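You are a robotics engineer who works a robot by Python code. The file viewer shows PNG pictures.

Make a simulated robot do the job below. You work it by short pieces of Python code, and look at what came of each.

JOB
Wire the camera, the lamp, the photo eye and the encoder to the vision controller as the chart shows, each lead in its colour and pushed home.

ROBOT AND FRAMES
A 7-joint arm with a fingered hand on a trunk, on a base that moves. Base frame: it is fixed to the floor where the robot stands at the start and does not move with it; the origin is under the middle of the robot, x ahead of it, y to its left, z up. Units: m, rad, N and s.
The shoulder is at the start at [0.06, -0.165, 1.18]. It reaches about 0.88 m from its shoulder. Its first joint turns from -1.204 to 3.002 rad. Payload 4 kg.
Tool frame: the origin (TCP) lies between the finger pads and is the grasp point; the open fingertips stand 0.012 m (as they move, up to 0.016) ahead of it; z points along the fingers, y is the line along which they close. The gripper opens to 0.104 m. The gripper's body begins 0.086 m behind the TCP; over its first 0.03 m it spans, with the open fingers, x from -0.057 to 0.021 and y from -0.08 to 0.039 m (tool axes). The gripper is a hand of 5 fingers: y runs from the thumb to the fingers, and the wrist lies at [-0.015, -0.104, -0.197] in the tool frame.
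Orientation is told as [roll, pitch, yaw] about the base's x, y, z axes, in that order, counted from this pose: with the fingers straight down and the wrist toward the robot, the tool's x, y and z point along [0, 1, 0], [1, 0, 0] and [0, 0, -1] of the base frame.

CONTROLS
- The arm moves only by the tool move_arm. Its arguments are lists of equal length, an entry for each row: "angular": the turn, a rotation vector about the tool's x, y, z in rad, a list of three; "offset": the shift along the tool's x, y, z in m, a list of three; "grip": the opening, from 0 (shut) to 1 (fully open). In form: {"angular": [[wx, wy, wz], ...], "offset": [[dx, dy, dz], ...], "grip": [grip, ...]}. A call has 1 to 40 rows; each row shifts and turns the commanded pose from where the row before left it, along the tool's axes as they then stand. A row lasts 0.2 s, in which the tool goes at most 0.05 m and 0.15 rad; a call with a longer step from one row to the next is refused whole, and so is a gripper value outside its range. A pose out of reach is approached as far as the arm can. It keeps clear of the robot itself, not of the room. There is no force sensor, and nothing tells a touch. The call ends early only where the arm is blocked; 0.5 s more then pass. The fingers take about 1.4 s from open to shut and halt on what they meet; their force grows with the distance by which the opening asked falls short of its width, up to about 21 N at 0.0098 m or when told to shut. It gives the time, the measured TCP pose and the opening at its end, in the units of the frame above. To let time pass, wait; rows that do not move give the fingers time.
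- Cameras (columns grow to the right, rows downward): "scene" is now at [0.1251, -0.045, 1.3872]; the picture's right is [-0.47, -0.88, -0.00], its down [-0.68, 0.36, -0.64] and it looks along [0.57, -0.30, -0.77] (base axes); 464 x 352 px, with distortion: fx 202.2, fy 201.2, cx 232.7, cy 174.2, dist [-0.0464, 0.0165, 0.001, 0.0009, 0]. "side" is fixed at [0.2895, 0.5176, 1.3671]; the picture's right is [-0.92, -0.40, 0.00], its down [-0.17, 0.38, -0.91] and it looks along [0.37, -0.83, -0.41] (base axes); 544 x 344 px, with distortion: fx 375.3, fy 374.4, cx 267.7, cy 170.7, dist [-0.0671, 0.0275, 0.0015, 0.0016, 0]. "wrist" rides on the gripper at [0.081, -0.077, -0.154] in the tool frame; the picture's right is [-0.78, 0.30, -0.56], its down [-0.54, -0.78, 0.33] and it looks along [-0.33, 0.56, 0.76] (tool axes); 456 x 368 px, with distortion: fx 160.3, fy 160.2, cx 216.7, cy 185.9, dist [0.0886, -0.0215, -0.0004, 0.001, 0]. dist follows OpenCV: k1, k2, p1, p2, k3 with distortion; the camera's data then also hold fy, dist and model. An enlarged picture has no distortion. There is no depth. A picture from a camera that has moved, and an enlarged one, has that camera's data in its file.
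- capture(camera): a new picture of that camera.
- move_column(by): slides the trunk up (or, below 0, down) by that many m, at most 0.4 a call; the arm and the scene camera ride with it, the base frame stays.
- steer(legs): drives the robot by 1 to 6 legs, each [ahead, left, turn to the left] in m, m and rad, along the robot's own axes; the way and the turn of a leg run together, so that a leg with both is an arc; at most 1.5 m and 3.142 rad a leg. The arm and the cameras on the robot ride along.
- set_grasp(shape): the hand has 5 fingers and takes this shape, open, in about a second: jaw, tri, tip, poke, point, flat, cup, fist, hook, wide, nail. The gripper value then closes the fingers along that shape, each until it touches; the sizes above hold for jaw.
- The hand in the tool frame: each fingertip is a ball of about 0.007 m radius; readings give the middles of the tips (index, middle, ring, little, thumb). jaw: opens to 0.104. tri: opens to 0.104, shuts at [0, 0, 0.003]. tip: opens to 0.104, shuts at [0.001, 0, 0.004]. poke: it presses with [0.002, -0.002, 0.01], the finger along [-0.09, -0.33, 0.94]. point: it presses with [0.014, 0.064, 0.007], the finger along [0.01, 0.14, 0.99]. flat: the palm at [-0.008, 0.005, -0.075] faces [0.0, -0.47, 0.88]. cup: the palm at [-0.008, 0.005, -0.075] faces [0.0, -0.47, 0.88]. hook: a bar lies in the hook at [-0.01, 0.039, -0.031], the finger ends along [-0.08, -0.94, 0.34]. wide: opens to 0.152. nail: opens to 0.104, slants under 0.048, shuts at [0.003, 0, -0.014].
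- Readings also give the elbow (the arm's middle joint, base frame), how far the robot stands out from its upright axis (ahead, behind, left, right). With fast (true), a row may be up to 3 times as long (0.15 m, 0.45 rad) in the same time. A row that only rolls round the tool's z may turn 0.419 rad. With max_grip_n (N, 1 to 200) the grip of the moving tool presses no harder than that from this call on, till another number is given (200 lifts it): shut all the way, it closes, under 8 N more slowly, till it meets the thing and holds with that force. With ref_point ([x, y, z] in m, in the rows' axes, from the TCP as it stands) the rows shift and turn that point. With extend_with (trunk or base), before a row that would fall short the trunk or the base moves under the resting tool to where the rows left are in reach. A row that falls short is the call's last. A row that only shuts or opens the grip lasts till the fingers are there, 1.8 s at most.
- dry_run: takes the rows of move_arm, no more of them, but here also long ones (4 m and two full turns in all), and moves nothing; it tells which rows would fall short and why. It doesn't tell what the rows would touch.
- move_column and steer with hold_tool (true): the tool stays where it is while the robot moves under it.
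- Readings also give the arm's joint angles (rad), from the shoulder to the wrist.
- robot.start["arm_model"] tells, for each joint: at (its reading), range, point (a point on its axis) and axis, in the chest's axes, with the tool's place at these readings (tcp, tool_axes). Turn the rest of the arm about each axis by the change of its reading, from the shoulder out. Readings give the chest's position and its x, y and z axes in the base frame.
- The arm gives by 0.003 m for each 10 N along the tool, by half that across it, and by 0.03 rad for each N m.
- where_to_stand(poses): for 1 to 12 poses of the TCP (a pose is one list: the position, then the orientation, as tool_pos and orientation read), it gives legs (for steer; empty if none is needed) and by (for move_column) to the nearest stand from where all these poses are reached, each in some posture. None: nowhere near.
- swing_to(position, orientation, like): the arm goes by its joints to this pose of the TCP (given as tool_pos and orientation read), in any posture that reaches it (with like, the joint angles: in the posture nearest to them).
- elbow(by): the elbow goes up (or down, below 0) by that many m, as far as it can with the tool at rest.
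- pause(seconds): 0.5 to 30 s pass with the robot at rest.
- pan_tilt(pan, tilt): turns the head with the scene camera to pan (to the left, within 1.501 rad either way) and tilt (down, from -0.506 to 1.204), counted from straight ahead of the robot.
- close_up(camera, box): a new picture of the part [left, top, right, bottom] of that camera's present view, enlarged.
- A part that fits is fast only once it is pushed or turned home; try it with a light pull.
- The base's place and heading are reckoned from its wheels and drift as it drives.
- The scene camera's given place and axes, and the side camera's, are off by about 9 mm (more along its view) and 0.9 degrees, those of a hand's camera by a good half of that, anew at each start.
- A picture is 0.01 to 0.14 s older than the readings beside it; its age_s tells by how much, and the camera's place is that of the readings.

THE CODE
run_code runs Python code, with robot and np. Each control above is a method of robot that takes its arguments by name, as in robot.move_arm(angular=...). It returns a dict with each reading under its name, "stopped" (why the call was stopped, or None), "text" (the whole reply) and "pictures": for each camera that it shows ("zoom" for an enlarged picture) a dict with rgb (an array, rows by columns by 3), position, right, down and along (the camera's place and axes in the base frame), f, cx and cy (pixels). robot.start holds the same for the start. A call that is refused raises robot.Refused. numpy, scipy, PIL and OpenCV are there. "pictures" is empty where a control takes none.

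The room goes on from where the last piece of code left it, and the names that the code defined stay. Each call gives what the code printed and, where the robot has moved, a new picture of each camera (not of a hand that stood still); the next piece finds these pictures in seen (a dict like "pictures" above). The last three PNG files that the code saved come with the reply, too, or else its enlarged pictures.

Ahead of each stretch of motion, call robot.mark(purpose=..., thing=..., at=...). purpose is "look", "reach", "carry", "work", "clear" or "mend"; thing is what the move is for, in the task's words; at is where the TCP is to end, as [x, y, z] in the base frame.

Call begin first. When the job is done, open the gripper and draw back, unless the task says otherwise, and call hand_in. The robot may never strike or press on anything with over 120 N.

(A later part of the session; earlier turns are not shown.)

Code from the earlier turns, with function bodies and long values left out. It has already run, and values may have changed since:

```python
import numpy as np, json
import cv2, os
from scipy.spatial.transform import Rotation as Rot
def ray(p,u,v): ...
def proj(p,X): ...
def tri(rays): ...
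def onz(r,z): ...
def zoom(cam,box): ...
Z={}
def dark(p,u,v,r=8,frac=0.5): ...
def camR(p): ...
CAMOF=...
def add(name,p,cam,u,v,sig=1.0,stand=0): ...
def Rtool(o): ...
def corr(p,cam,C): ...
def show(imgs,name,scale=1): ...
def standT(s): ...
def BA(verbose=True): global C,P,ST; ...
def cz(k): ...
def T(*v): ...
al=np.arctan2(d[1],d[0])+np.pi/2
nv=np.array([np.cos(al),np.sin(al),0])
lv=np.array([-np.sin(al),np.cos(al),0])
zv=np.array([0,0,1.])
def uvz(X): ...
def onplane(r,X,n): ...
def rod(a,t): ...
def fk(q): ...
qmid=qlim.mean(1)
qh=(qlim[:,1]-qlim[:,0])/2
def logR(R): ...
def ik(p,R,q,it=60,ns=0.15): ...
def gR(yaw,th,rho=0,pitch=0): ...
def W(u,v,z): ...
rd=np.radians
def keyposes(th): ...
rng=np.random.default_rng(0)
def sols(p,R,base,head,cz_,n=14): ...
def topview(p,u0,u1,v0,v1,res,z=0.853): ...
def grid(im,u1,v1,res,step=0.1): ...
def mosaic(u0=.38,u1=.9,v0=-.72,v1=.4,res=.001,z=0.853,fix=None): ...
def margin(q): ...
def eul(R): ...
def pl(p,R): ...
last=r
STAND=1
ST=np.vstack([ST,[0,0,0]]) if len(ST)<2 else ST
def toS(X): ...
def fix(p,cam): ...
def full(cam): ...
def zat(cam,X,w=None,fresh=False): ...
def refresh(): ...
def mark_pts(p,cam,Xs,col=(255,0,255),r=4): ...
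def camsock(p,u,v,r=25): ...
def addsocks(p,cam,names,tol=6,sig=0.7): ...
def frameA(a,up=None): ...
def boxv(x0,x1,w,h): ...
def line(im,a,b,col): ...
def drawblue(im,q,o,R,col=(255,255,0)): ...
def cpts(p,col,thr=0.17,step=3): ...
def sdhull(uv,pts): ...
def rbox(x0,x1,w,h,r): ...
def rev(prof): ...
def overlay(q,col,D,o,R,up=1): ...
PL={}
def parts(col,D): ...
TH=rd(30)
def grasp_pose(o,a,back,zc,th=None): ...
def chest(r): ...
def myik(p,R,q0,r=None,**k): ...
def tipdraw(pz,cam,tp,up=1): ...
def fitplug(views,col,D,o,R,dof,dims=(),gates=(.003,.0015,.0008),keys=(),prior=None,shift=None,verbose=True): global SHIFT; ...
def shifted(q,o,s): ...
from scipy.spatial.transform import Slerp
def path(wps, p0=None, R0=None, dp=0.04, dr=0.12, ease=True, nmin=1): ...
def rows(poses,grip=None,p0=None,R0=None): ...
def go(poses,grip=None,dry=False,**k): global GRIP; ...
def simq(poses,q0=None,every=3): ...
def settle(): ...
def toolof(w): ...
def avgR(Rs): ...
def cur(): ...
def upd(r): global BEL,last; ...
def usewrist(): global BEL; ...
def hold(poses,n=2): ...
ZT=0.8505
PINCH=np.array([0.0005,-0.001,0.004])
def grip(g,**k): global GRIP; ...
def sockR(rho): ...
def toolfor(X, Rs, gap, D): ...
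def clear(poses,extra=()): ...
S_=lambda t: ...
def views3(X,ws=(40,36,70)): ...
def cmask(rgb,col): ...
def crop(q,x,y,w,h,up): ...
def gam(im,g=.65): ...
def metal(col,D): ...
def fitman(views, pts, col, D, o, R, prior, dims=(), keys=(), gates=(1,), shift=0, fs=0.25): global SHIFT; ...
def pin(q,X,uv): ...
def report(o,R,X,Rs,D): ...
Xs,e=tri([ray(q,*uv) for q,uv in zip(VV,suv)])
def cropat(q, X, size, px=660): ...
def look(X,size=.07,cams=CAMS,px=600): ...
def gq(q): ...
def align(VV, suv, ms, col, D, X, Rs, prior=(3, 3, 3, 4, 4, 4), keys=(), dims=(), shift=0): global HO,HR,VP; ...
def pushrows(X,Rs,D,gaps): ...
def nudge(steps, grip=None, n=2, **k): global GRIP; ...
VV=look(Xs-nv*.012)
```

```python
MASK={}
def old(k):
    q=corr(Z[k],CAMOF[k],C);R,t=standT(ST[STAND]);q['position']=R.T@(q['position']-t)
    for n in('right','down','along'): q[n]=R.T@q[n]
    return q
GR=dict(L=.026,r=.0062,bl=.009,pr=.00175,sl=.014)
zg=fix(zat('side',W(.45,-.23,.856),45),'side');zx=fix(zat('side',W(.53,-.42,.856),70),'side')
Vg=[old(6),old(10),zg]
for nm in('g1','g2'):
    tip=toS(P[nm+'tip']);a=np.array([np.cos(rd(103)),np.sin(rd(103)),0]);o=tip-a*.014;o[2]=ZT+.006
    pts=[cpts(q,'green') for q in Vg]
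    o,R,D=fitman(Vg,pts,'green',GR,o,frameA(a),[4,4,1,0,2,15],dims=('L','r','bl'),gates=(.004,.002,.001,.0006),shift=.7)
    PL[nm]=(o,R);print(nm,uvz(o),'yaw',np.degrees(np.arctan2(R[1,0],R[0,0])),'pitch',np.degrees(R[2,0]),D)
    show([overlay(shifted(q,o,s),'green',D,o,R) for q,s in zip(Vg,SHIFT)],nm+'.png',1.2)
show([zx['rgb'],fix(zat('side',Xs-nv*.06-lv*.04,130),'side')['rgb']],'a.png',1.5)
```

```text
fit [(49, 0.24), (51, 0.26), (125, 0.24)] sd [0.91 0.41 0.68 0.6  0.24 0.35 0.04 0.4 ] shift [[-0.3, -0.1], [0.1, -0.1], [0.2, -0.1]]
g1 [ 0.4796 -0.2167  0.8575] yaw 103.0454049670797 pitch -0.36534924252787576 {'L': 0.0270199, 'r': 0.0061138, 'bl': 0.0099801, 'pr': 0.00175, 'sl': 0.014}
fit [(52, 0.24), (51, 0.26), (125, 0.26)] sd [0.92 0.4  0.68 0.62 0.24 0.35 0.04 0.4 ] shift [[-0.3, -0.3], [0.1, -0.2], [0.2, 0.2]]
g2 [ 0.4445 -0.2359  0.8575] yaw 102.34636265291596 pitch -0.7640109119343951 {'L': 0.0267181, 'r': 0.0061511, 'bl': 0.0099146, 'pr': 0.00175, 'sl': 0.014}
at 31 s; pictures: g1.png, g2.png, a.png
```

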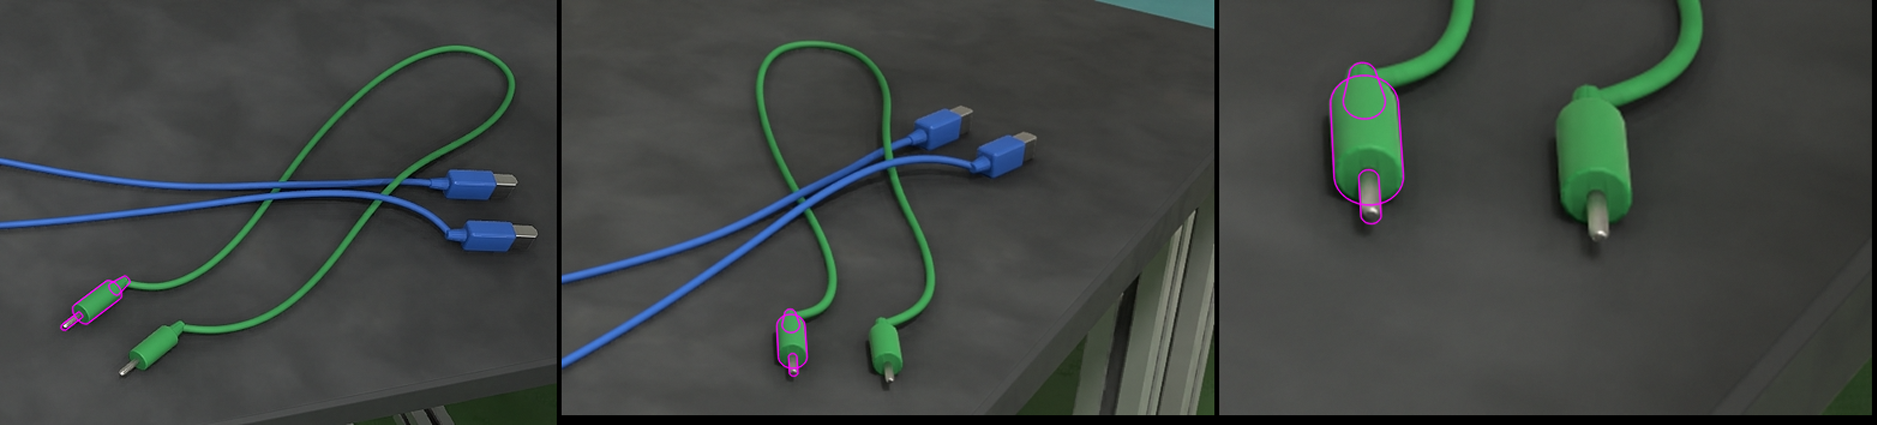

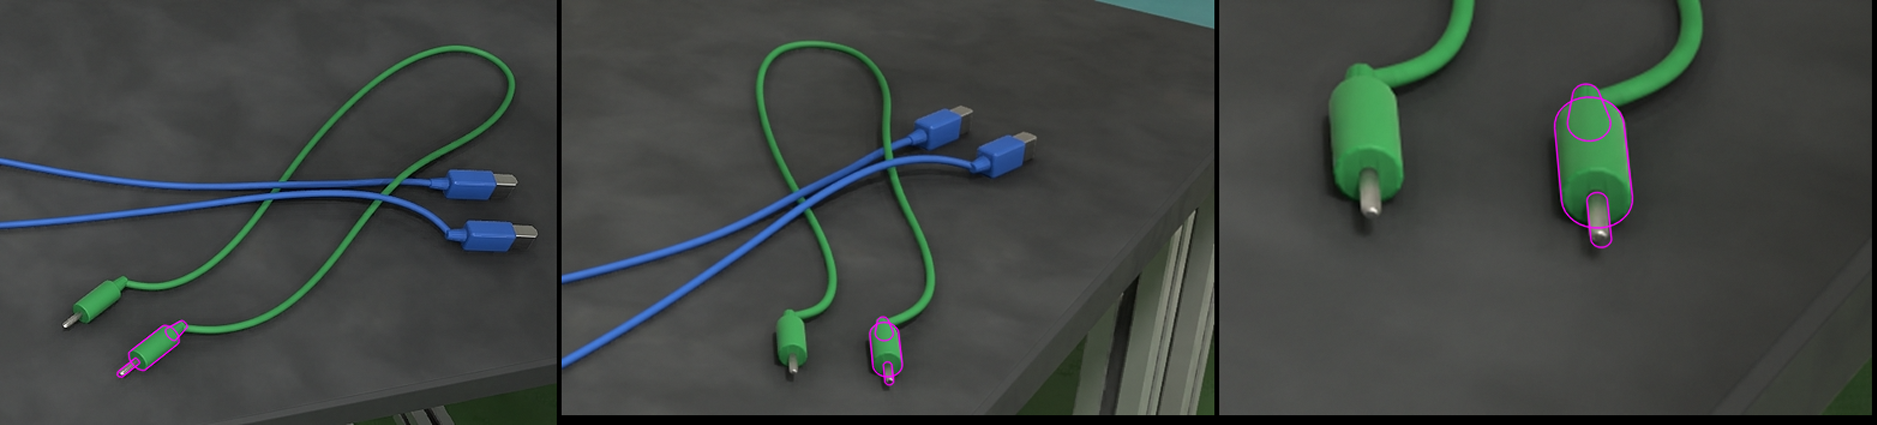

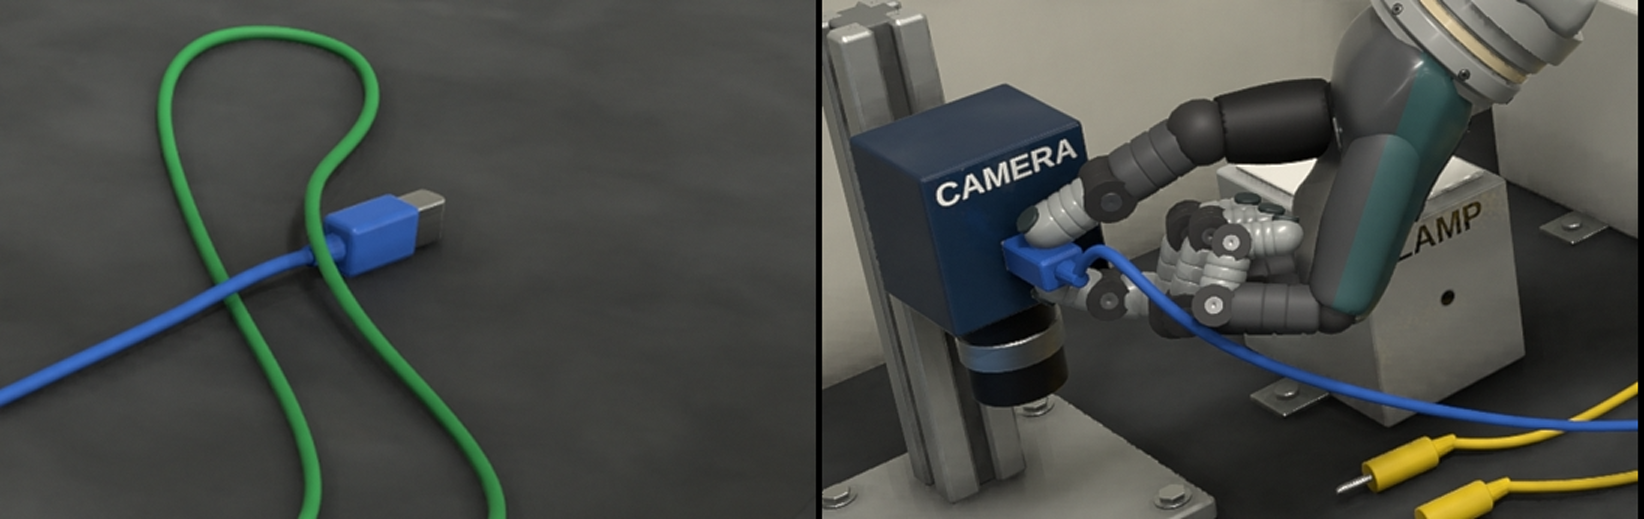

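```python
GR.update(L=.0268,r=.0061,bl=.010,sl=.0125)
o,Rp=PL['g2'];a=Rp[:,0]*[1,1,0];a/=np.linalg.norm(a)
pg,Rg=grasp_pose(o,a,.015,ZT+.0088)
def allsol(p,R,n=24):
    out=[]
    for i in range(n):
        q,e,ps=myik(p,R,qmid+qh*rng.uniform(-.9,.9,7))
        if e<.002 and not any(np.abs(q-o[1]).max()<.45 for o in out): out.append((margin(q),q,uvz(ps[3])))
    return sorted(out,key=lambda o:-o[0])
def plan_to(X,rho,back,D,th=None,gap=.03):
    R=gR(al,TH if th is None else th,rho);return X-nv*(gap+D['sl']+back)-R@PINCH,R
S=allsol(pg,Rg)
for m,q,el in S[:6]: print('%.2f'%m,q.round(2),el.round(2))
def cont(poses,q):
    mm=9;ee=0
    for p,R in poses:
        q,e,ps=myik(p,R,q,it=20,ns=.1);mm=min(mm,margin(q));ee=max(ee,e)
    return q,mm,ee
for rho in(10,35,60,85):
    pe_,Re_=plan_to(toS(P['enc']),rd(rho),.015,GR,gap=-.02)
    ps_=path([(pg+[0,0,.05],Rg),(pe_,Re_)],pg,Rg)
    for m,q,el in S[:5]:
        q2,mm,ee=cont(ps_,q);print(rho,q.round(1),'->',q2.round(2),'%.2f %.3f'%(mm,ee))
p,R=cur()
ps_=path([(p-lv*.04,R),(W(.72,.12,1.06),R),(pg+[0,0,.08],Rg)]);simq(ps_)
```

```text
0.22 [ 0.17  1.72 -1.33  2.29  1.69  0.21 -0.07] [ 0.35 -0.58  1.28]
0.22 [ 2.71  1.37  2.34  2.29  1.69  0.34 -0.02] [ 0.38 -0.56  1.3 ]
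0.22 [ 1.3   1.78 -2.35  2.3  -0.4  -0.02  1.94] [ 0.29 -0.59  1.26]
0.22 [-0.73  0.26  0.57  2.3   1.26 -1.29 -0.32] [ 0.09 -0.4   1.  ]
0.22 [-0.61  0.1   0.66  2.3  -1.95  1.49  2.75] [ 0.1  -0.34  0.97]
0.19 [ 1.34  1.79 -2.38  2.29  0.25 -0.02  1.28] [ 0.29 -0.59  1.25]
10 [ 0.2  1.7 -1.3  2.3  1.7  0.2 -0.1] -> [-1.15  2.53 -0.49  1.23  2.48  0.01  2.09] 0.00 0.073
10 [ 2.7  1.4  2.3  2.3  1.7  0.3 -0. ] -> [ 1.87  0.61  2.57  1.22  2.13 -0.    2.43] 0.00 0.054
10 [ 1.3  1.8 -2.3  2.3 -0.4 -0.   1.9] -> [ 1.02  1.35 -1.44  1.22  0.88 -0.87  2.3 ] 0.03 0.000
10 [-0.7  0.3  0.6  2.3  1.3 -1.3 -0.3] -> [ 0.4   0.57  0.54  1.22 -0.05 -1.26  1.38] 0.03 0.000
10 [-0.6  0.1  0.7  2.3 -1.9  1.5  2.7] -> [ 1.7   0.31  2.22  1.57 -2.86  0.58  2.55] 0.00 0.355
35 [ 0.2  1.7 -1.3  2.3  1.7  0.2 -0.1] -> [-1.15  1.98  0.24  0.95  2.57 -0.48  1.41] 0.00 0.068
35 [ 2.7  1.4  2.3  2.3  1.7  0.3 -0. ] -> [1.57 0.59 2.24 0.92 1.58 0.83 3.  ] 0.00 0.186
35 [ 1.3  1.8 -2.3  2.3 -0.4 -0.   1.9] -> [ 0.96  1.34 -1.33  0.93  1.65 -0.78  1.71] 0.08 0.000
35 [-0.7  0.3  0.6  2.3  1.3 -1.3 -0.3] -> [ 0.4   0.89  0.29  0.93  0.7  -1.27  1.48] 0.08 0.000
35 [-0.6  0.1  0.7  2.3 -1.9  1.5  2.7] -> [ 1.23  0.16  1.64  1.61 -2.86  1.19  3.  ] 0.00 0.406
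60 [ 0.2  1.7 -1.3  2.3  1.7  0.2 -0.1] -> [-1.15  2.27 -0.58  0.74  1.24  0.99  3.  ] 0.00 0.323
60 [ 2.7  1.4  2.3  2.3  1.7  0.3 -0. ] -> [1.26 0.89 2.41 0.33 1.61 1.26 3.  ] 0.00 0.296
60 [ 1.3  1.8 -2.3  2.3 -0.4 -0.   1.9] -> [-1.15  2.27 -0.58  0.74  1.24  0.99  3.  ] 0.00 0.323
60 [-0.7  0.3  0.6  2.3  1.3 -1.3 -0.3] -> [ 1.01  0.97 -0.07  0.04  1.09 -1.26  1.05] 0.01 0.006
60 [-0.6  0.1  0.7  2.3 -1.9  1.5  2.7] -> [ 0.88  0.56  1.31  0.88 -2.86  1.4   3.  ] 0.00 0.371
85 [ 0.2  1.7 -1.3  2.3  1.7  0.2 -0.1] -> [-1.15  2.07 -0.29  0.54  1.21  1.27  3.  ] 0.00 0.459
85 [ 2.7  1.4  2.3  2.3  1.7  0.3 -0. ] -> [1.3  0.93 2.43 0.46 1.6  1.63 2.97] 0.00 0.332
85 [ 1.3  1.8 -2.3  2.3 -0.4 -0.   1.9] -> [-1.15  2.07 -0.29  0.54  1.21  1.27  3.  ] 0.00 0.459
85 [-0.7  0.3  0.6  2.3  1.3 -1.3 -0.3] -> [ 0.92  1.   -0.2   0.03  1.56 -1.64  1.1 ] 0.00 0.090
85 [-0.6  0.1  0.7  2.3 -1.9  1.5  2.7] -> [ 0.67  0.81  1.27  0.43 -2.82  1.75  3.  ] 0.00 0.386
0 0.000 m0.55 [ 1.15  0.15 -1.29  1.11 -2.13  0.67  0.18] el [ 0.57 -0.2   1.12] wr [0.72 0.08 1.1 ]
3 0.000 m0.62 [ 1.17  0.48 -1.33  1.65 -2.24  0.79  0.48] el [ 0.58 -0.31  1.13] wr [ 0.66 -0.    1.15]
6 0.000 m0.48 [ 1.15  0.72 -1.33  2.03 -2.29  0.87  0.47] el [ 0.56 -0.39  1.15] wr [ 0.6  -0.07  1.17]
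9 0.000 m0.26 [ 1.1   0.97 -1.33  2.26 -2.28  0.82  0.13] el [ 0.52 -0.46  1.16] wr [ 0.56 -0.15  1.17]
12 0.000 m0.09 [ 1.02  1.23 -1.3   2.42 -2.23  0.74 -0.29] el [ 0.46 -0.52  1.19] wr [ 0.52 -0.21  1.17]
15 0.007 m0.00 [ 0.93  1.49 -1.29  2.51 -2.16  0.59 -0.77] el [ 0.39 -0.57  1.23] wr [ 0.49 -0.27  1.17]
16 0.021 m0.00 [ 0.9   1.58 -1.3   2.51 -2.13  0.52 -0.94] el [ 0.37 -0.57  1.25] wr [ 0.49 -0.29  1.17]
17 0.030 m0.00 [ 0.87  1.66 -1.31  2.51 -2.09  0.46 -1.12] el [ 0.35 -0.58  1.27] wr [ 0.48 -0.31  1.16]
18 0.036 m0.00 [ 0.83  1.74 -1.32  2.51 -2.06  0.39 -1.32] el [ 0.33 -0.58  1.28] wr [ 0.48 -0.33  1.16]
19 0.039 m0.00 [ 0.78  1.81 -1.33  2.51 -2.02  0.32 -1.51] el [ 0.31 -0.58  1.3 ] wr [ 0.47 -0.34  1.16]
20 0.037 m0.00 [ 0.72  1.87 -1.33  2.51 -1.98  0.25 -1.71] el [ 0.3  -0.58  1.32] wr [ 0.46 -0.36  1.15]
21 0.033 m0.00 [ 0.64  1.91 -1.33  2.51 -1.96  0.17 -1.89] el [ 0.3  -0.58  1.33] wr [ 0.45 -0.37  1.15]
22 0.025 m0.00 [ 0.55  1.95 -1.32  2.51 -1.97  0.09 -2.03] el [ 0.3  -0.57  1.35] wr [ 0.44 -0.38  1.14]
23 0.015 m0.00 [ 0.5   1.97 -1.34  2.51 -2.04  0.03 -2.13] el [ 0.3  -0.57  1.36] wr [ 0.43 -0.38  1.13]
24 0.001 m0.00 [ 0.51  1.97 -1.41  2.51 -2.12 -0.01 -2.21] el [ 0.3  -0.57  1.35] wr [ 0.42 -0.39  1.12]
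26 0.000 m0.04 [ 0.57  1.95 -1.54  2.47 -2.22 -0.04 -2.35] el [ 0.29 -0.58  1.34] wr [ 0.41 -0.4   1.11]
at 31 s; pictures: none, as the robot has not moved
```

```python
p,R=cur()
sl=Slerp([0,1],Rot.from_matrix([R,Rg]));S_=lambda t:sl(t).as_matrix()
wd=[(p-lv*.035-nv*.004,R),(p-lv*.08-nv*.03+zv*.04,R),(W(.66,.0,.99),S_(.4)),(W(.54,-.17,.925),S_(.85)),(pg+[0,0,.028],Rg)]
psA=path(wd);print(len(psA));q=simq(psA+[(pg,Rg)]);clear(psA)
for rho in(20,45,70):
    pe_,Re_=plan_to(toS(P['enc']),rd(rho),.015,GR,gap=-.02)
    sl2=Slerp([0,1],Rot.from_matrix([Rg,Re_]))
    psB=path([(pg+[0,0,.025]+nv*.005,Rg),(W(.56,-.38,.93),sl2(.4).as_matrix()),(W(.72,-.58,.91),sl2(.95).as_matrix()),(pe_,Re_)],pg,Rg)
    print('rho',rho,len(psB));simq(psB,q,5)
    allp=psA[1::2]+[(pg,Rg)]+psB[1::2]+[psB[-1]]
    print(robot.dry_run(**rows(allp))['text'])
```

```text
24
0 0.000 m0.56 [ 1.14  0.15 -1.29  1.13 -2.14  0.68  0.2 ] el [ 0.57 -0.2   1.12] wr [0.72 0.08 1.1 ]
3 0.000 m0.68 [ 1.19  0.47 -1.37  1.59 -2.18  0.75  0.31] el [ 0.58 -0.31  1.14] wr [ 0.68 -0.    1.14]
6 0.000 m0.64 [ 1.16  0.72 -1.42  1.86 -2.22  0.7   0.02] el [ 0.56 -0.39  1.15] wr [ 0.64 -0.08  1.13]
9 0.000 m0.47 [ 1.07  0.95 -1.41  2.04 -2.24  0.65 -0.36] el [ 0.52 -0.46  1.15] wr [ 0.6  -0.15  1.11]
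12 0.000 m0.35 [ 0.96  1.14 -1.38  2.16 -2.22  0.58 -0.79] el [ 0.47 -0.51  1.17] wr [ 0.58 -0.21  1.1 ]
15 0.000 m0.29 [ 0.85  1.3  -1.35  2.23 -2.19  0.49 -1.24] el [ 0.43 -0.54  1.19] wr [ 0.55 -0.26  1.09]
18 0.000 m0.23 [ 0.72  1.47 -1.34  2.29 -2.21  0.36 -1.65] el [ 0.39 -0.56  1.22] wr [ 0.52 -0.31  1.08]
21 0.000 m0.16 [ 0.77  1.69 -1.63  2.35 -2.57  0.13 -1.79] el [ 0.34 -0.58  1.27] wr [ 0.46 -0.36  1.07]
24 0.000 m0.16 [ 1.37  1.79 -2.41  2.3  -2.43  0.02 -2.32] el [ 0.29 -0.59  1.25] wr [ 0.41 -0.4   1.03]
{'table': (0.028, 23, 11), 'cam': (0.007, 0, 11)}
rho 20 21
0 0.000 m0.17 [ 1.07  1.81 -2.08  2.34 -2.34  0.02 -2.35] el [ 0.29 -0.59  1.28] wr [ 0.42 -0.4   1.05]
5 0.000 m0.20 [ 1.28  2.05 -2.06  2.31 -2.19  0.15 -2.04] el [ 0.21 -0.58  1.29] wr [ 0.42 -0.45  1.09]
10 0.000 m0.39 [ 1.53  2.07 -2.09  2.12 -2.29  0.43 -1.49] el [ 0.2  -0.58  1.25] wr [ 0.47 -0.5   1.1 ]
15 0.000 m0.59 [ 1.34  1.82 -1.88  1.81 -2.28  0.63 -0.9 ] el [ 0.29 -0.59  1.26] wr [ 0.56 -0.54  1.1 ]
20 0.000 m0.91 [ 1.11  1.36 -1.54  1.13 -1.96  0.77 -1.03] el [ 0.43 -0.55  1.21] wr [ 0.72 -0.57  1.08]
every row is in reach
fingertips at the last pose, as now bent (base frame): [[0.642, -0.812, 0.888], [0.604, -0.805, 0.939], [0.587, -0.797, 0.938], [0.575, -0.793, 0.936], [0.645, -0.792, 0.896]]
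rho 45 22
0 0.000 m0.17 [ 1.08  1.81 -2.08  2.34 -2.34  0.02 -2.35] el [ 0.29 -0.59  1.28] wr [ 0.42 -0.4   1.05]
5 0.000 m0.27 [ 0.47  1.95 -1.48  2.24 -2.01 -0.17 -2.  ] el [ 0.3  -0.57  1.35] wr [ 0.44 -0.46  1.08]
10 0.000 m0.54 [-0.05  2.02 -1.09  1.98 -1.91 -0.33 -1.36] el [ 0.36 -0.55  1.39] wr [ 0.49 -0.54  1.09]
15 0.000 m0.46 [-0.58  2.11 -0.77  1.63 -2.02 -0.42 -0.46] el [ 0.44 -0.51  1.38] wr [ 0.55 -0.6   1.09]
20 0.078 m0.00 [-1.15  2.17 -0.27  0.91 -2.53 -0.65  0.7 ] el [ 0.51 -0.48  1.31] wr [ 0.71 -0.65  1.13]
21 0.126 m0.00 [-1.15  2.16 -0.18  0.8  -2.62 -0.69  0.81] el [ 0.51 -0.48  1.31] wr [ 0.73 -0.65  1.16]
every row is in reach
fingertips at the last pose, as now bent (base frame): [[0.643, -0.809, 0.883], [0.599, -0.823, 0.928], [0.583, -0.815, 0.928], [0.571, -0.81, 0.927], [0.644, -0.794, 0.899]]
rho 70 23
0 0.000 m0.17 [ 1.08  1.81 -2.08  2.34 -2.34  0.02 -2.35] el [ 0.29 -0.59  1.28] wr [ 0.42 -0.4   1.05]
5 0.000 m0.35 [-0.05  1.97 -1.09  2.16 -2.16 -0.39 -1.74] el [ 0.36 -0.55  1.37] wr [ 0.46 -0.48  1.08]
10 0.000 m0.49 [-0.5   2.07 -0.85  1.81 -2.14 -0.73 -1.  ] el [ 0.42 -0.52  1.38] wr [ 0.51 -0.57  1.07]
15 0.000 m0.37 [-0.79  2.02 -0.67  1.4  -2.28 -0.89 -0.17] el [ 0.45 -0.52  1.34] wr [ 0.55 -0.65  1.07]
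19 0.055 m0.00 [-1.15  1.93 -0.15  0.9  -2.56 -1.02  0.6 ] el [ 0.46 -0.53  1.28] wr [ 0.64 -0.7   1.08]
20 0.075 m0.00 [-1.15  1.87 -0.01  0.82 -2.73 -1.07  0.74] el [ 0.44 -0.54  1.28] wr [ 0.64 -0.72  1.1 ]
21 0.322 m0.00 [-1.15  2.    0.09  0.52 -2.42 -1.23  0.77] el [ 0.48 -0.51  1.29] wr [ 0.71 -0.72  1.22]
22 0.275 m0.00 [-1.15  1.98 -0.02  0.52 -2.41 -1.27  0.79] el [ 0.47 -0.52  1.29] wr [ 0.69 -0.73  1.21]
would fall short: row 24, 25 (row 24: the arm is stretched; short by 0.01 m and 0.0 rad; the last pose is in reach with the trunk moved by -0.15 m; with extend_with the robot looks for a place from which the rows are in reach)
fingertips at the last pose, as now bent (base frame): [[0.644, -0.804, 0.88], [0.596, -0.835, 0.91], [0.579, -0.827, 0.912], [0.567, -0.822, 0.911], [0.643, -0.798, 0.9]]
at 31 s; pictures: scene, wrist, side
```

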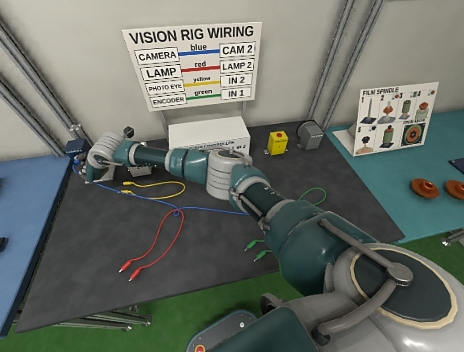

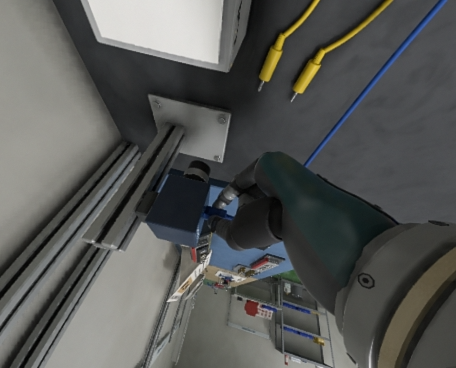

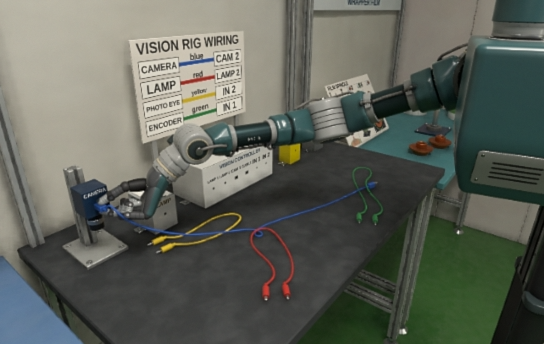

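```python
robot.mark(purpose='clear',thing='blue lead plug at the camera',at=[float(x) for x in wd[1][0]])
p,R=cur()
go([(p,R)]+psA[:3],grip=[.26]*4)
robot.mark(purpose='reach',thing='green lead plug',at=[float(x) for x in pg])
ps_=path(wd[2:]);go(hold(ps_),grip=.22)
p,R=usewrist()
zw=zat('wrist',PL['g2'][0]-a*.008,80);qw=fix(zw,'wrist')
show([overlay(qw,'green',GR,*PL['g2'],2)],'a.png')
VV=look(Xs-nv*.012,cams=['scene','side']);show([gam(q['rgb']) for q in VV],'b.png')
```

```text
t=33.1 stopped: None tcp(uvz) [0.7933 0.1864 1.0331] gap 0.0299 q [1.107, 0.34, -1.206, 1.461, -2.222, 0.831, 0.311] chest z 1.2537
   err mm [-0.4 -2.1  1.6] rad [ 0.0018 -0.0003 -0.0021]
t=38.7 stopped: None tcp(uvz) [ 0.4491 -0.2501  0.889 ] gap 0.024 q [1.115, 1.817, -2.117, 2.384, -2.712, 0.065, -1.993] chest z 1.2519
   err mm [-3.9  2.  -1.5] rad [-0.0028 -0.0017 -0.0026]
at 39 s; pictures: scene, wrist, side, a.png, b.png
```

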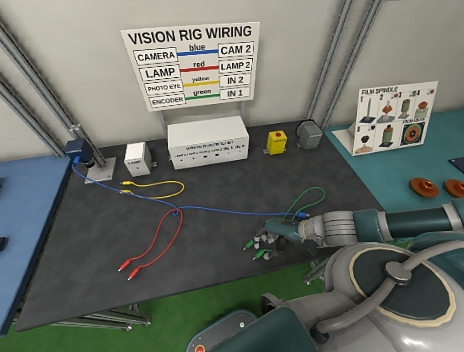

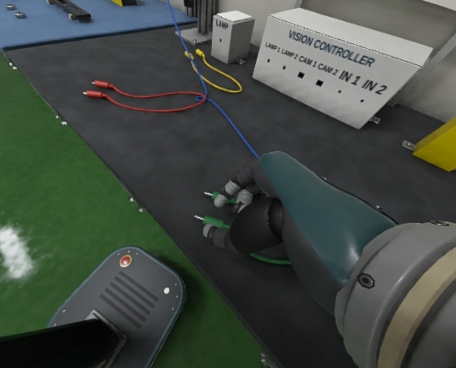

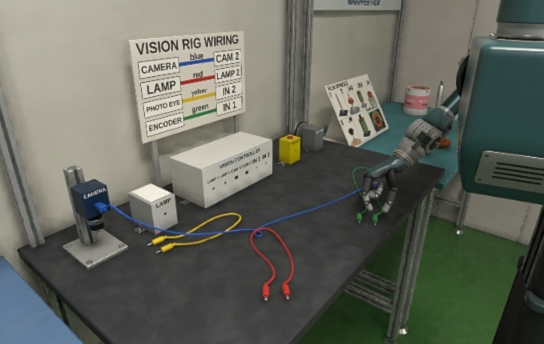

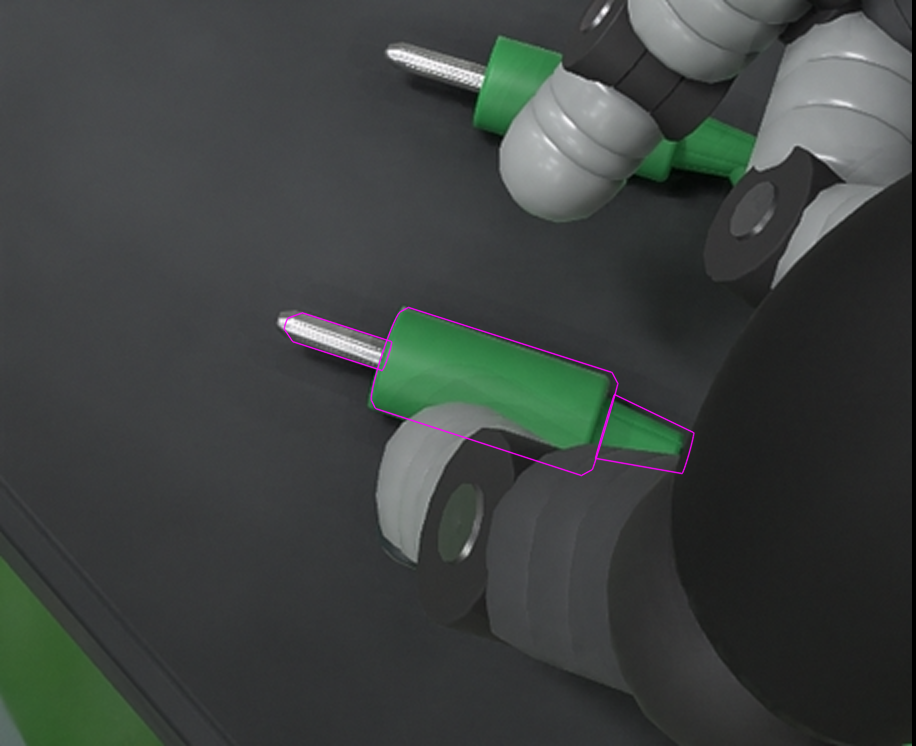

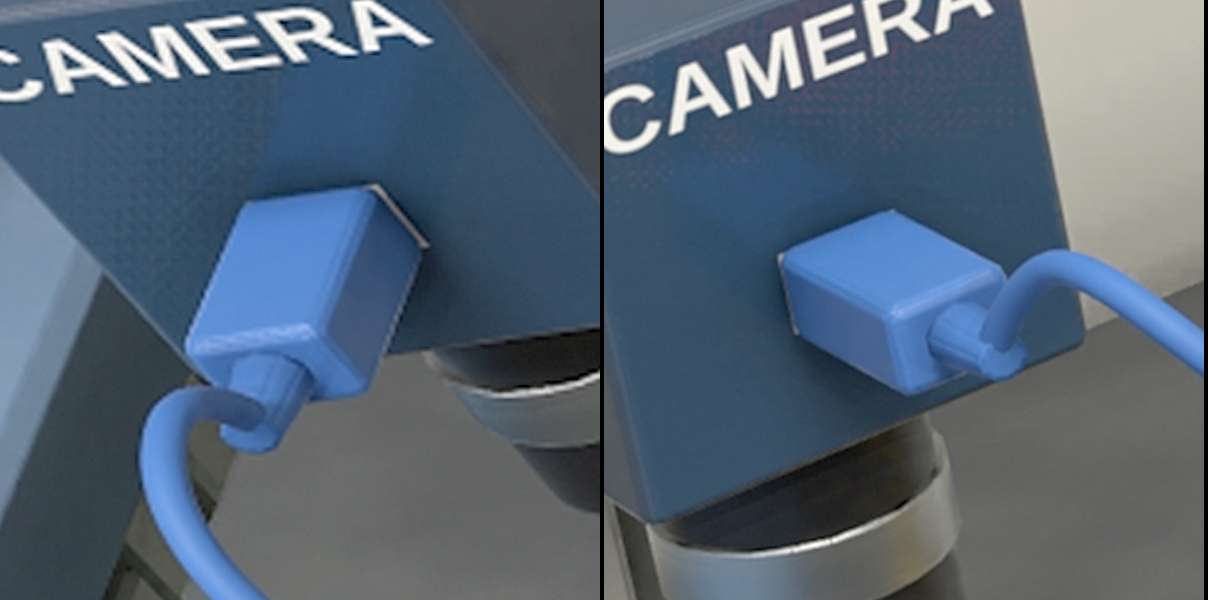

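```python
p,R=cur()
VV=look(PL['g2'][0]-a*.012+zv*.015,.08)
tp=[p+R@np.array([.0003,.0187,.0045]),p+R@np.array([0,-.0187,.003])]
def circ(im,q,X,r_,col=(255,0,255)):
    uv=proj(q,X)[0];d=(X-q['position'])@q['along'];cv2.circle(im,tuple(int(round(x*16)) for x in uv),int(round(16*r_*q['f']/d)),col,1,cv2.LINE_AA,4);return im
ims=[]
for q in VV:
    im=overlay(gq(q),'green',GR,*PL['g2']);circ(im,q,tp[0],.007);circ(im,q,tp[1],.008);ims.append(im)
show([gam(q['rgb']) for q in VV],'a.png');show(ims,'b.png');print(last['fingertips'],[uvz(t) for t in tp])
```

```text
[[-0.0005, 0.0183, 0.0027], [-0.0082, -0.0037, -0.0477], [-0.025, -0.0075, -0.0549], [-0.0358, -0.0077, -0.0618], [0.0001, -0.0193, 0.0024]] [array([ 0.4653, -0.2407,  0.8864]), array([ 0.4324, -0.2586,  0.8875])]
at 39 s; pictures: a.png, b.png
```

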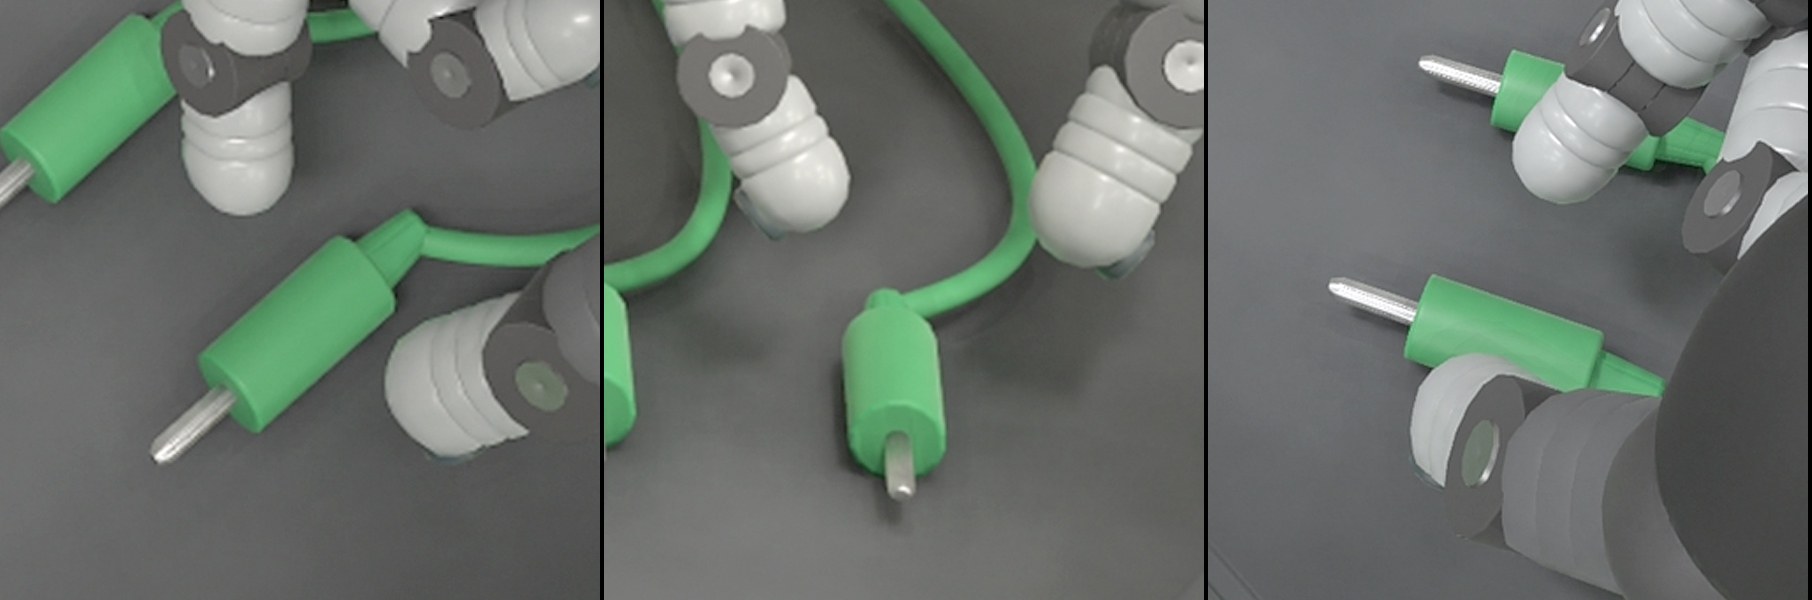

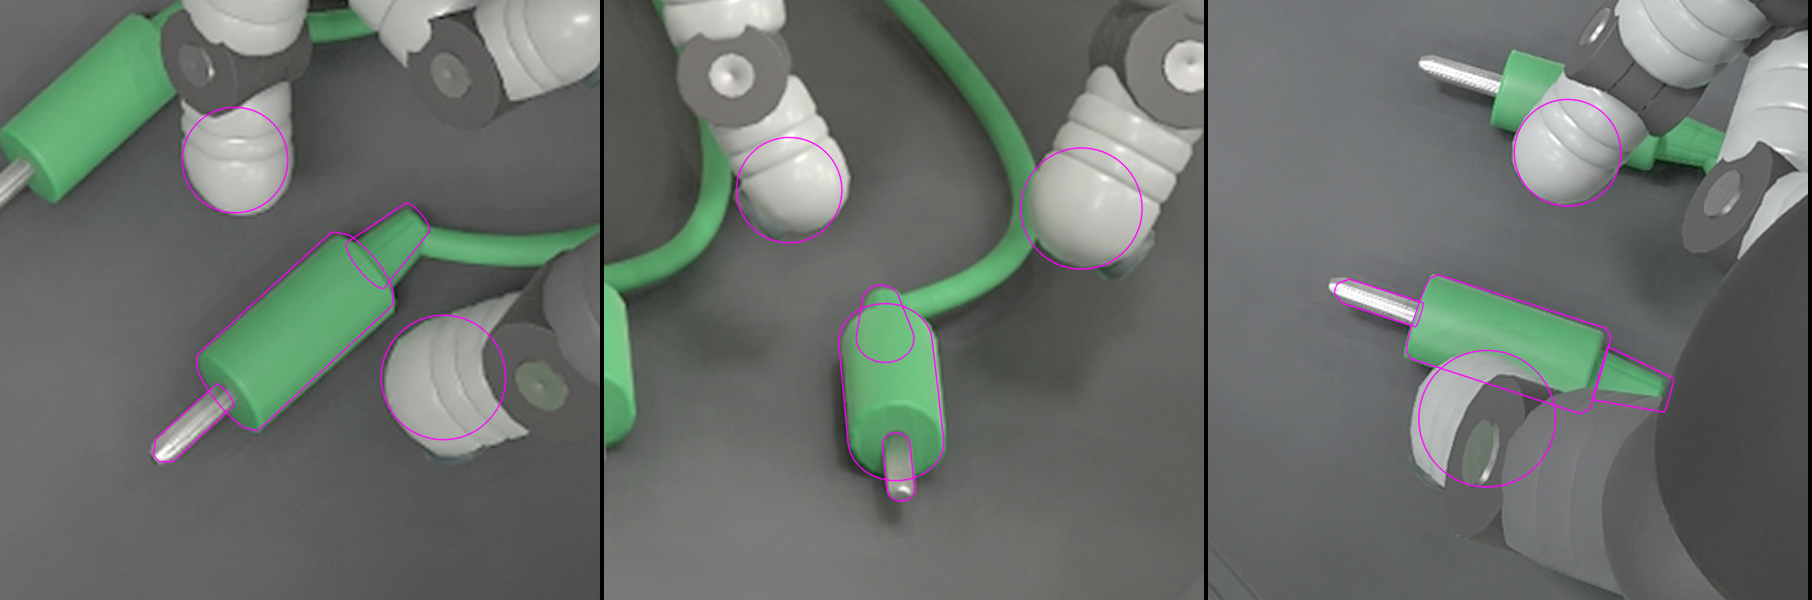

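```python
def parts(col,D):
    if col=='blue': return [rbox(-D['L'],0,D['w'],D['h'],.0018),rev([(-D['L'],.0038),(-D['L']-D['bl'],.0026)])]
    return [rev([(0,D['r']-.0004),(-.0004,D['r']),(-D['L']+.0005,D['r']),(-D['L'],D['r']-.0005)]),rev([(-D['L'],D['r']*.6),(-D['L']-D['bl'],D.get('br',.002))])]
TIP=lambda D:[D['sl'],0,0]
o,Rp,D=fitman(VV,[cpts(q,'green') for q in VV],'green',GR,*PL['g2'],[3,3,2,0,3,5],dims=('L','r','bl','sl'),gates=(.0015,.0006),shift=.4,keys=[(0,TIP,154,458,.3),(1,TIP,903-604,491,.4),(2,TIP,1329-1208,285,.3)])
print(uvz(o),np.degrees(np.arctan2(Rp[1,0],Rp[0,0])),np.degrees(Rp[2,0]),D);GR=D
Vs=[shifted(q,o,s) for q,s in zip(VV,SHIFT)]
Xi,e1=tri([ray(q,u-604*i,v) for i,(q,(u,v)) in enumerate(zip(Vs,[(239,162),(797,180),(1565,150)]))])
Xt,e2=tri([ray(q,u-604*i,v) for i,(q,(u,v)) in enumerate(zip(Vs,[(446,385),(1090,206),(1480,420)]))])
print(uvz(Xi),uvz(Xt),R.T@(Xi-p),R.T@(Xt-p),e1,e2)
```

```text
fit [(247, 0.17), (211, 0.24), (198, 0.21)] sd [0.22 0.24 0.45 0.48 0.21 0.2  0.04 0.28 0.23] shift [[0.2, -0.1], [-0.1, 0.0], [-0.3, 0.0]]
[ 0.4442 -0.2361  0.8578] 101.76041182956206 -0.7140102835845312 {'L': 0.0261144, 'r': 0.006105, 'bl': 0.0103141, 'pr': 0.00175, 'sl': 0.0131182}
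[ 0.4644 -0.2409  0.8882] [ 0.4313 -0.2584  0.8884] [0.0014 0.0179 0.0031] [ 0.001  -0.0196  0.0026] [0.0002442981939212829, 0.0001517021243604974, 0.00030347568169072166] [0.00022497892013527345, 0.00019994095247801347, 0.00034308527336932]
at 39 s; pictures: none, as the robot has not moved
```

```python
PINCH=np.array([0.001,-0.0005,0.003])
a=Rp[:,0]*[1,1,0];a/=np.linalg.norm(a)
mid=(Xi+Xt)/2;tgt=o-a*.0145+zv*.002
Rg=gR(np.arctan2(a[1],a[0]),TH);pg=tgt-Rg@(R.T@(mid-p));print('move',uvz(pg-p))
go(hold(path([(pg+[0,0,.012],Rg),(pg,Rg)],dp=.009),1),grip=.22)
VV=look(tgt,.06);V1=[gam(q['rgb']) for q in VV]
show(V1,'a.png')
```

```text
move [ 0.0028  0.0006 -0.0286]
t=40.1 stopped: None tcp(uvz) [ 0.4504 -0.2475  0.8617] gap 0.0244 q [1.47, 1.78, -2.492, 2.316, -2.801, 0.077, -1.941] chest z 1.2531
   err mm [-1.2  3.8  0.1] rad [ 0.0016 -0.0003 -0.0004]
at 40 s; pictures: scene, wrist, side, a.png
```

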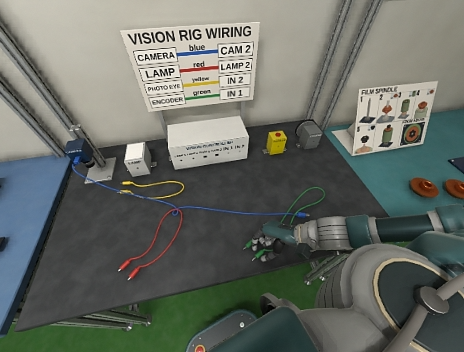

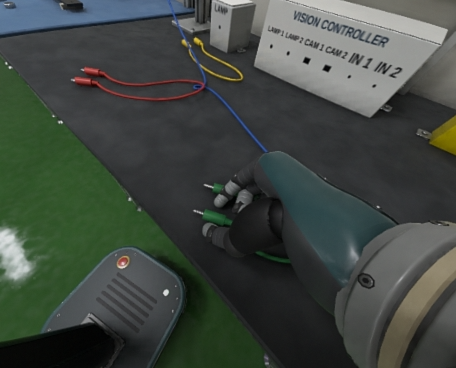

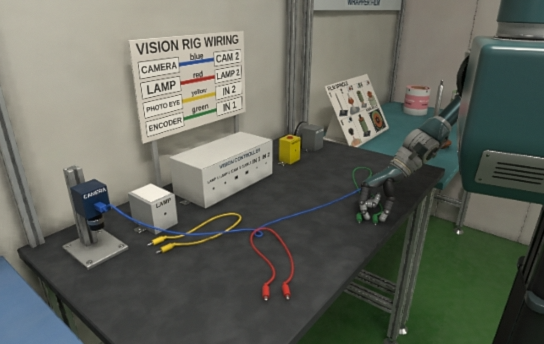

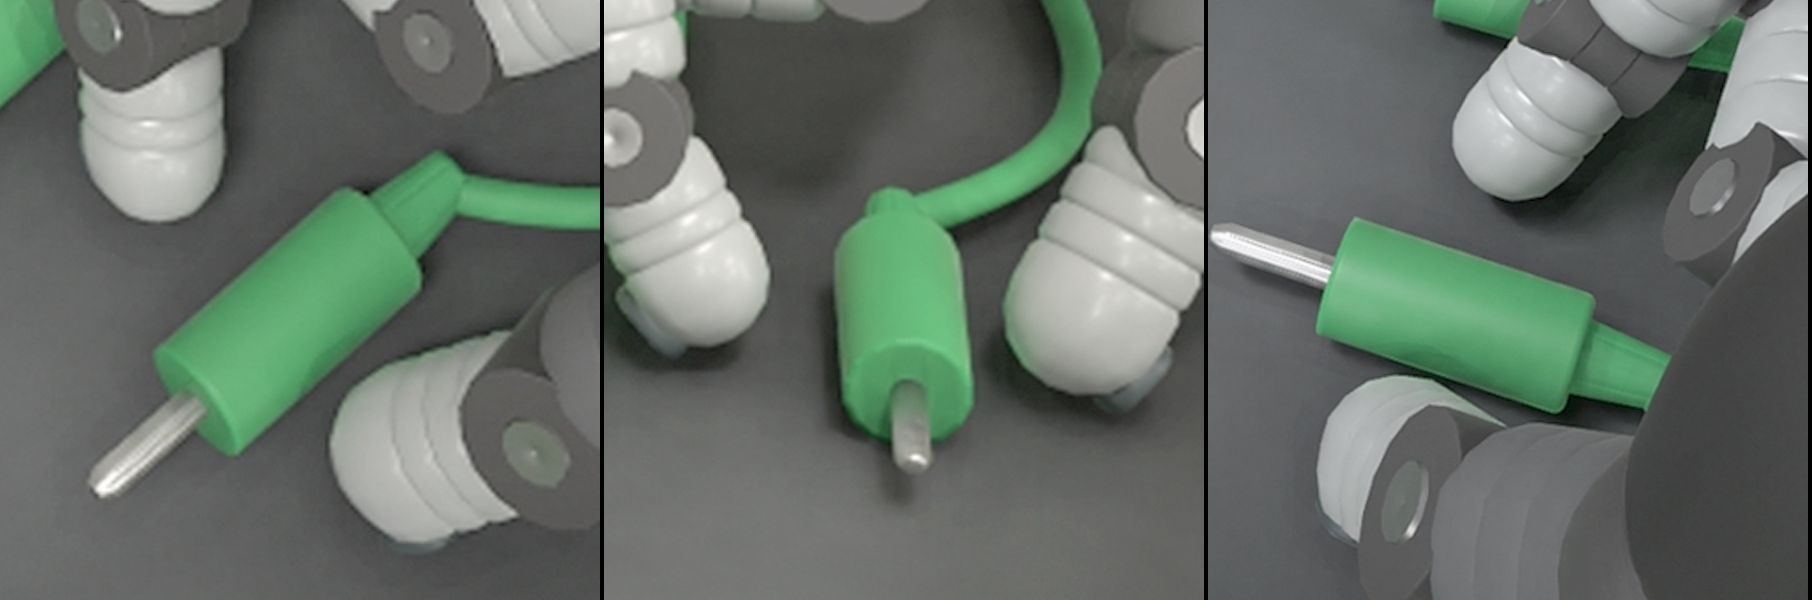

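```python
def tipsrel(VV,col,D,o,Rp,pi_,pt_,keys=()):
    o2,R2,_=fitman(VV,[cpts(q,col) for q in VV],col,D,o,Rp,[3,3,2,0,1,5],gates=(.003,.0015,.0006),shift=.5,keys=keys)
    Vs=[shifted(q,o2,s) for q,s in zip(VV,SHIFT)];out=[]
    for pp in(pi_,pt_):
        X,e=tri([ray(q,uv[0]-604*i,uv[1]) for i,(q,uv) in enumerate(zip(Vs,pp)) if uv is not None]);out.append(X);print('tip in plug frame mm',((X-o2)@R2*1e3).round(1),np.round(np.array(e)*1e3,1))
    return o2,R2,out
o,Rp,(Xi,Xt)=tipsrel(VV,'green',GR,o,Rp,[(155,152),(700,280),(1520,135)],[(412,452),(1088,312),(1405,462)])
```

```text
fit [(343, 0.21), (289, 0.25), (409, 0.26)] sd [0.37 0.3  0.54 0.45 0.25] shift [[0.5, -1.3], [-1.2, -0.0], [-1.7, 1.3]]
tip in plug frame mm [-13.1 -20.1   2.7] [0.1 0.2 0.3]
tip in plug frame mm [-12.8  17.3   4.1] [0.2 0.1 0.2]
at 40 s; pictures: none, as the robot has not moved
```

```python
d=-zv*.0015+Rp[:,1]*.0014-Rp[:,0]*.0012
nudge([d,np.zeros(3)],grip=[.22,0.0],n=0);print(last['fingertips'][0],last['fingertips'][4])
p,R=cur();HO,HR=R.T@(o-p),R.T@Rp
V1=look(tgt,.06)
robot.mark(purpose='carry',thing='green lead plug to the encoder',at=[float(x) for x in toS(P['enc'])-nv*.014])
go(hold(path([(p+[0,0,.01],R),(p+[0,0,.028]+nv*.012-lv*.012,R)],dp=.012),1));print(last['fingertips'][0],last['fingertips'][4])
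p,R=cur();VV=look(p+R@HO-Rp[:,0]*.01,.06)
show([gam(q['rgb']) for q in V1],'a.png');show([gam(q['rgb']) for q in VV],'b.png')
```

```text
t=40.9 stopped: None tcp(uvz) [ 0.4521 -0.2465  0.8628] gap 0.009 q [1.475, 1.785, -2.498, 2.313, -2.805, 0.061, -1.943] chest z 1.2533
[0.001, 0.0151, 0.0042] [0.0022, -0.0139, 0.0045]
t=42.6 stopped: None tcp(uvz) [ 0.463  -0.2629  0.8862] gap 0.0 q [0.948, 1.796, -1.941, 2.334, -2.683, 0.009, -1.972] chest z 1.2528
   err mm [-2.2 -4.  -4.6] rad [-0.0068  0.0091 -0.0022]
[0.0031, 0.0033, 0.0038] [-0.0003, -0.006, 0.003]
at 43 s; pictures: scene, wrist, side, a.png, b.png
```

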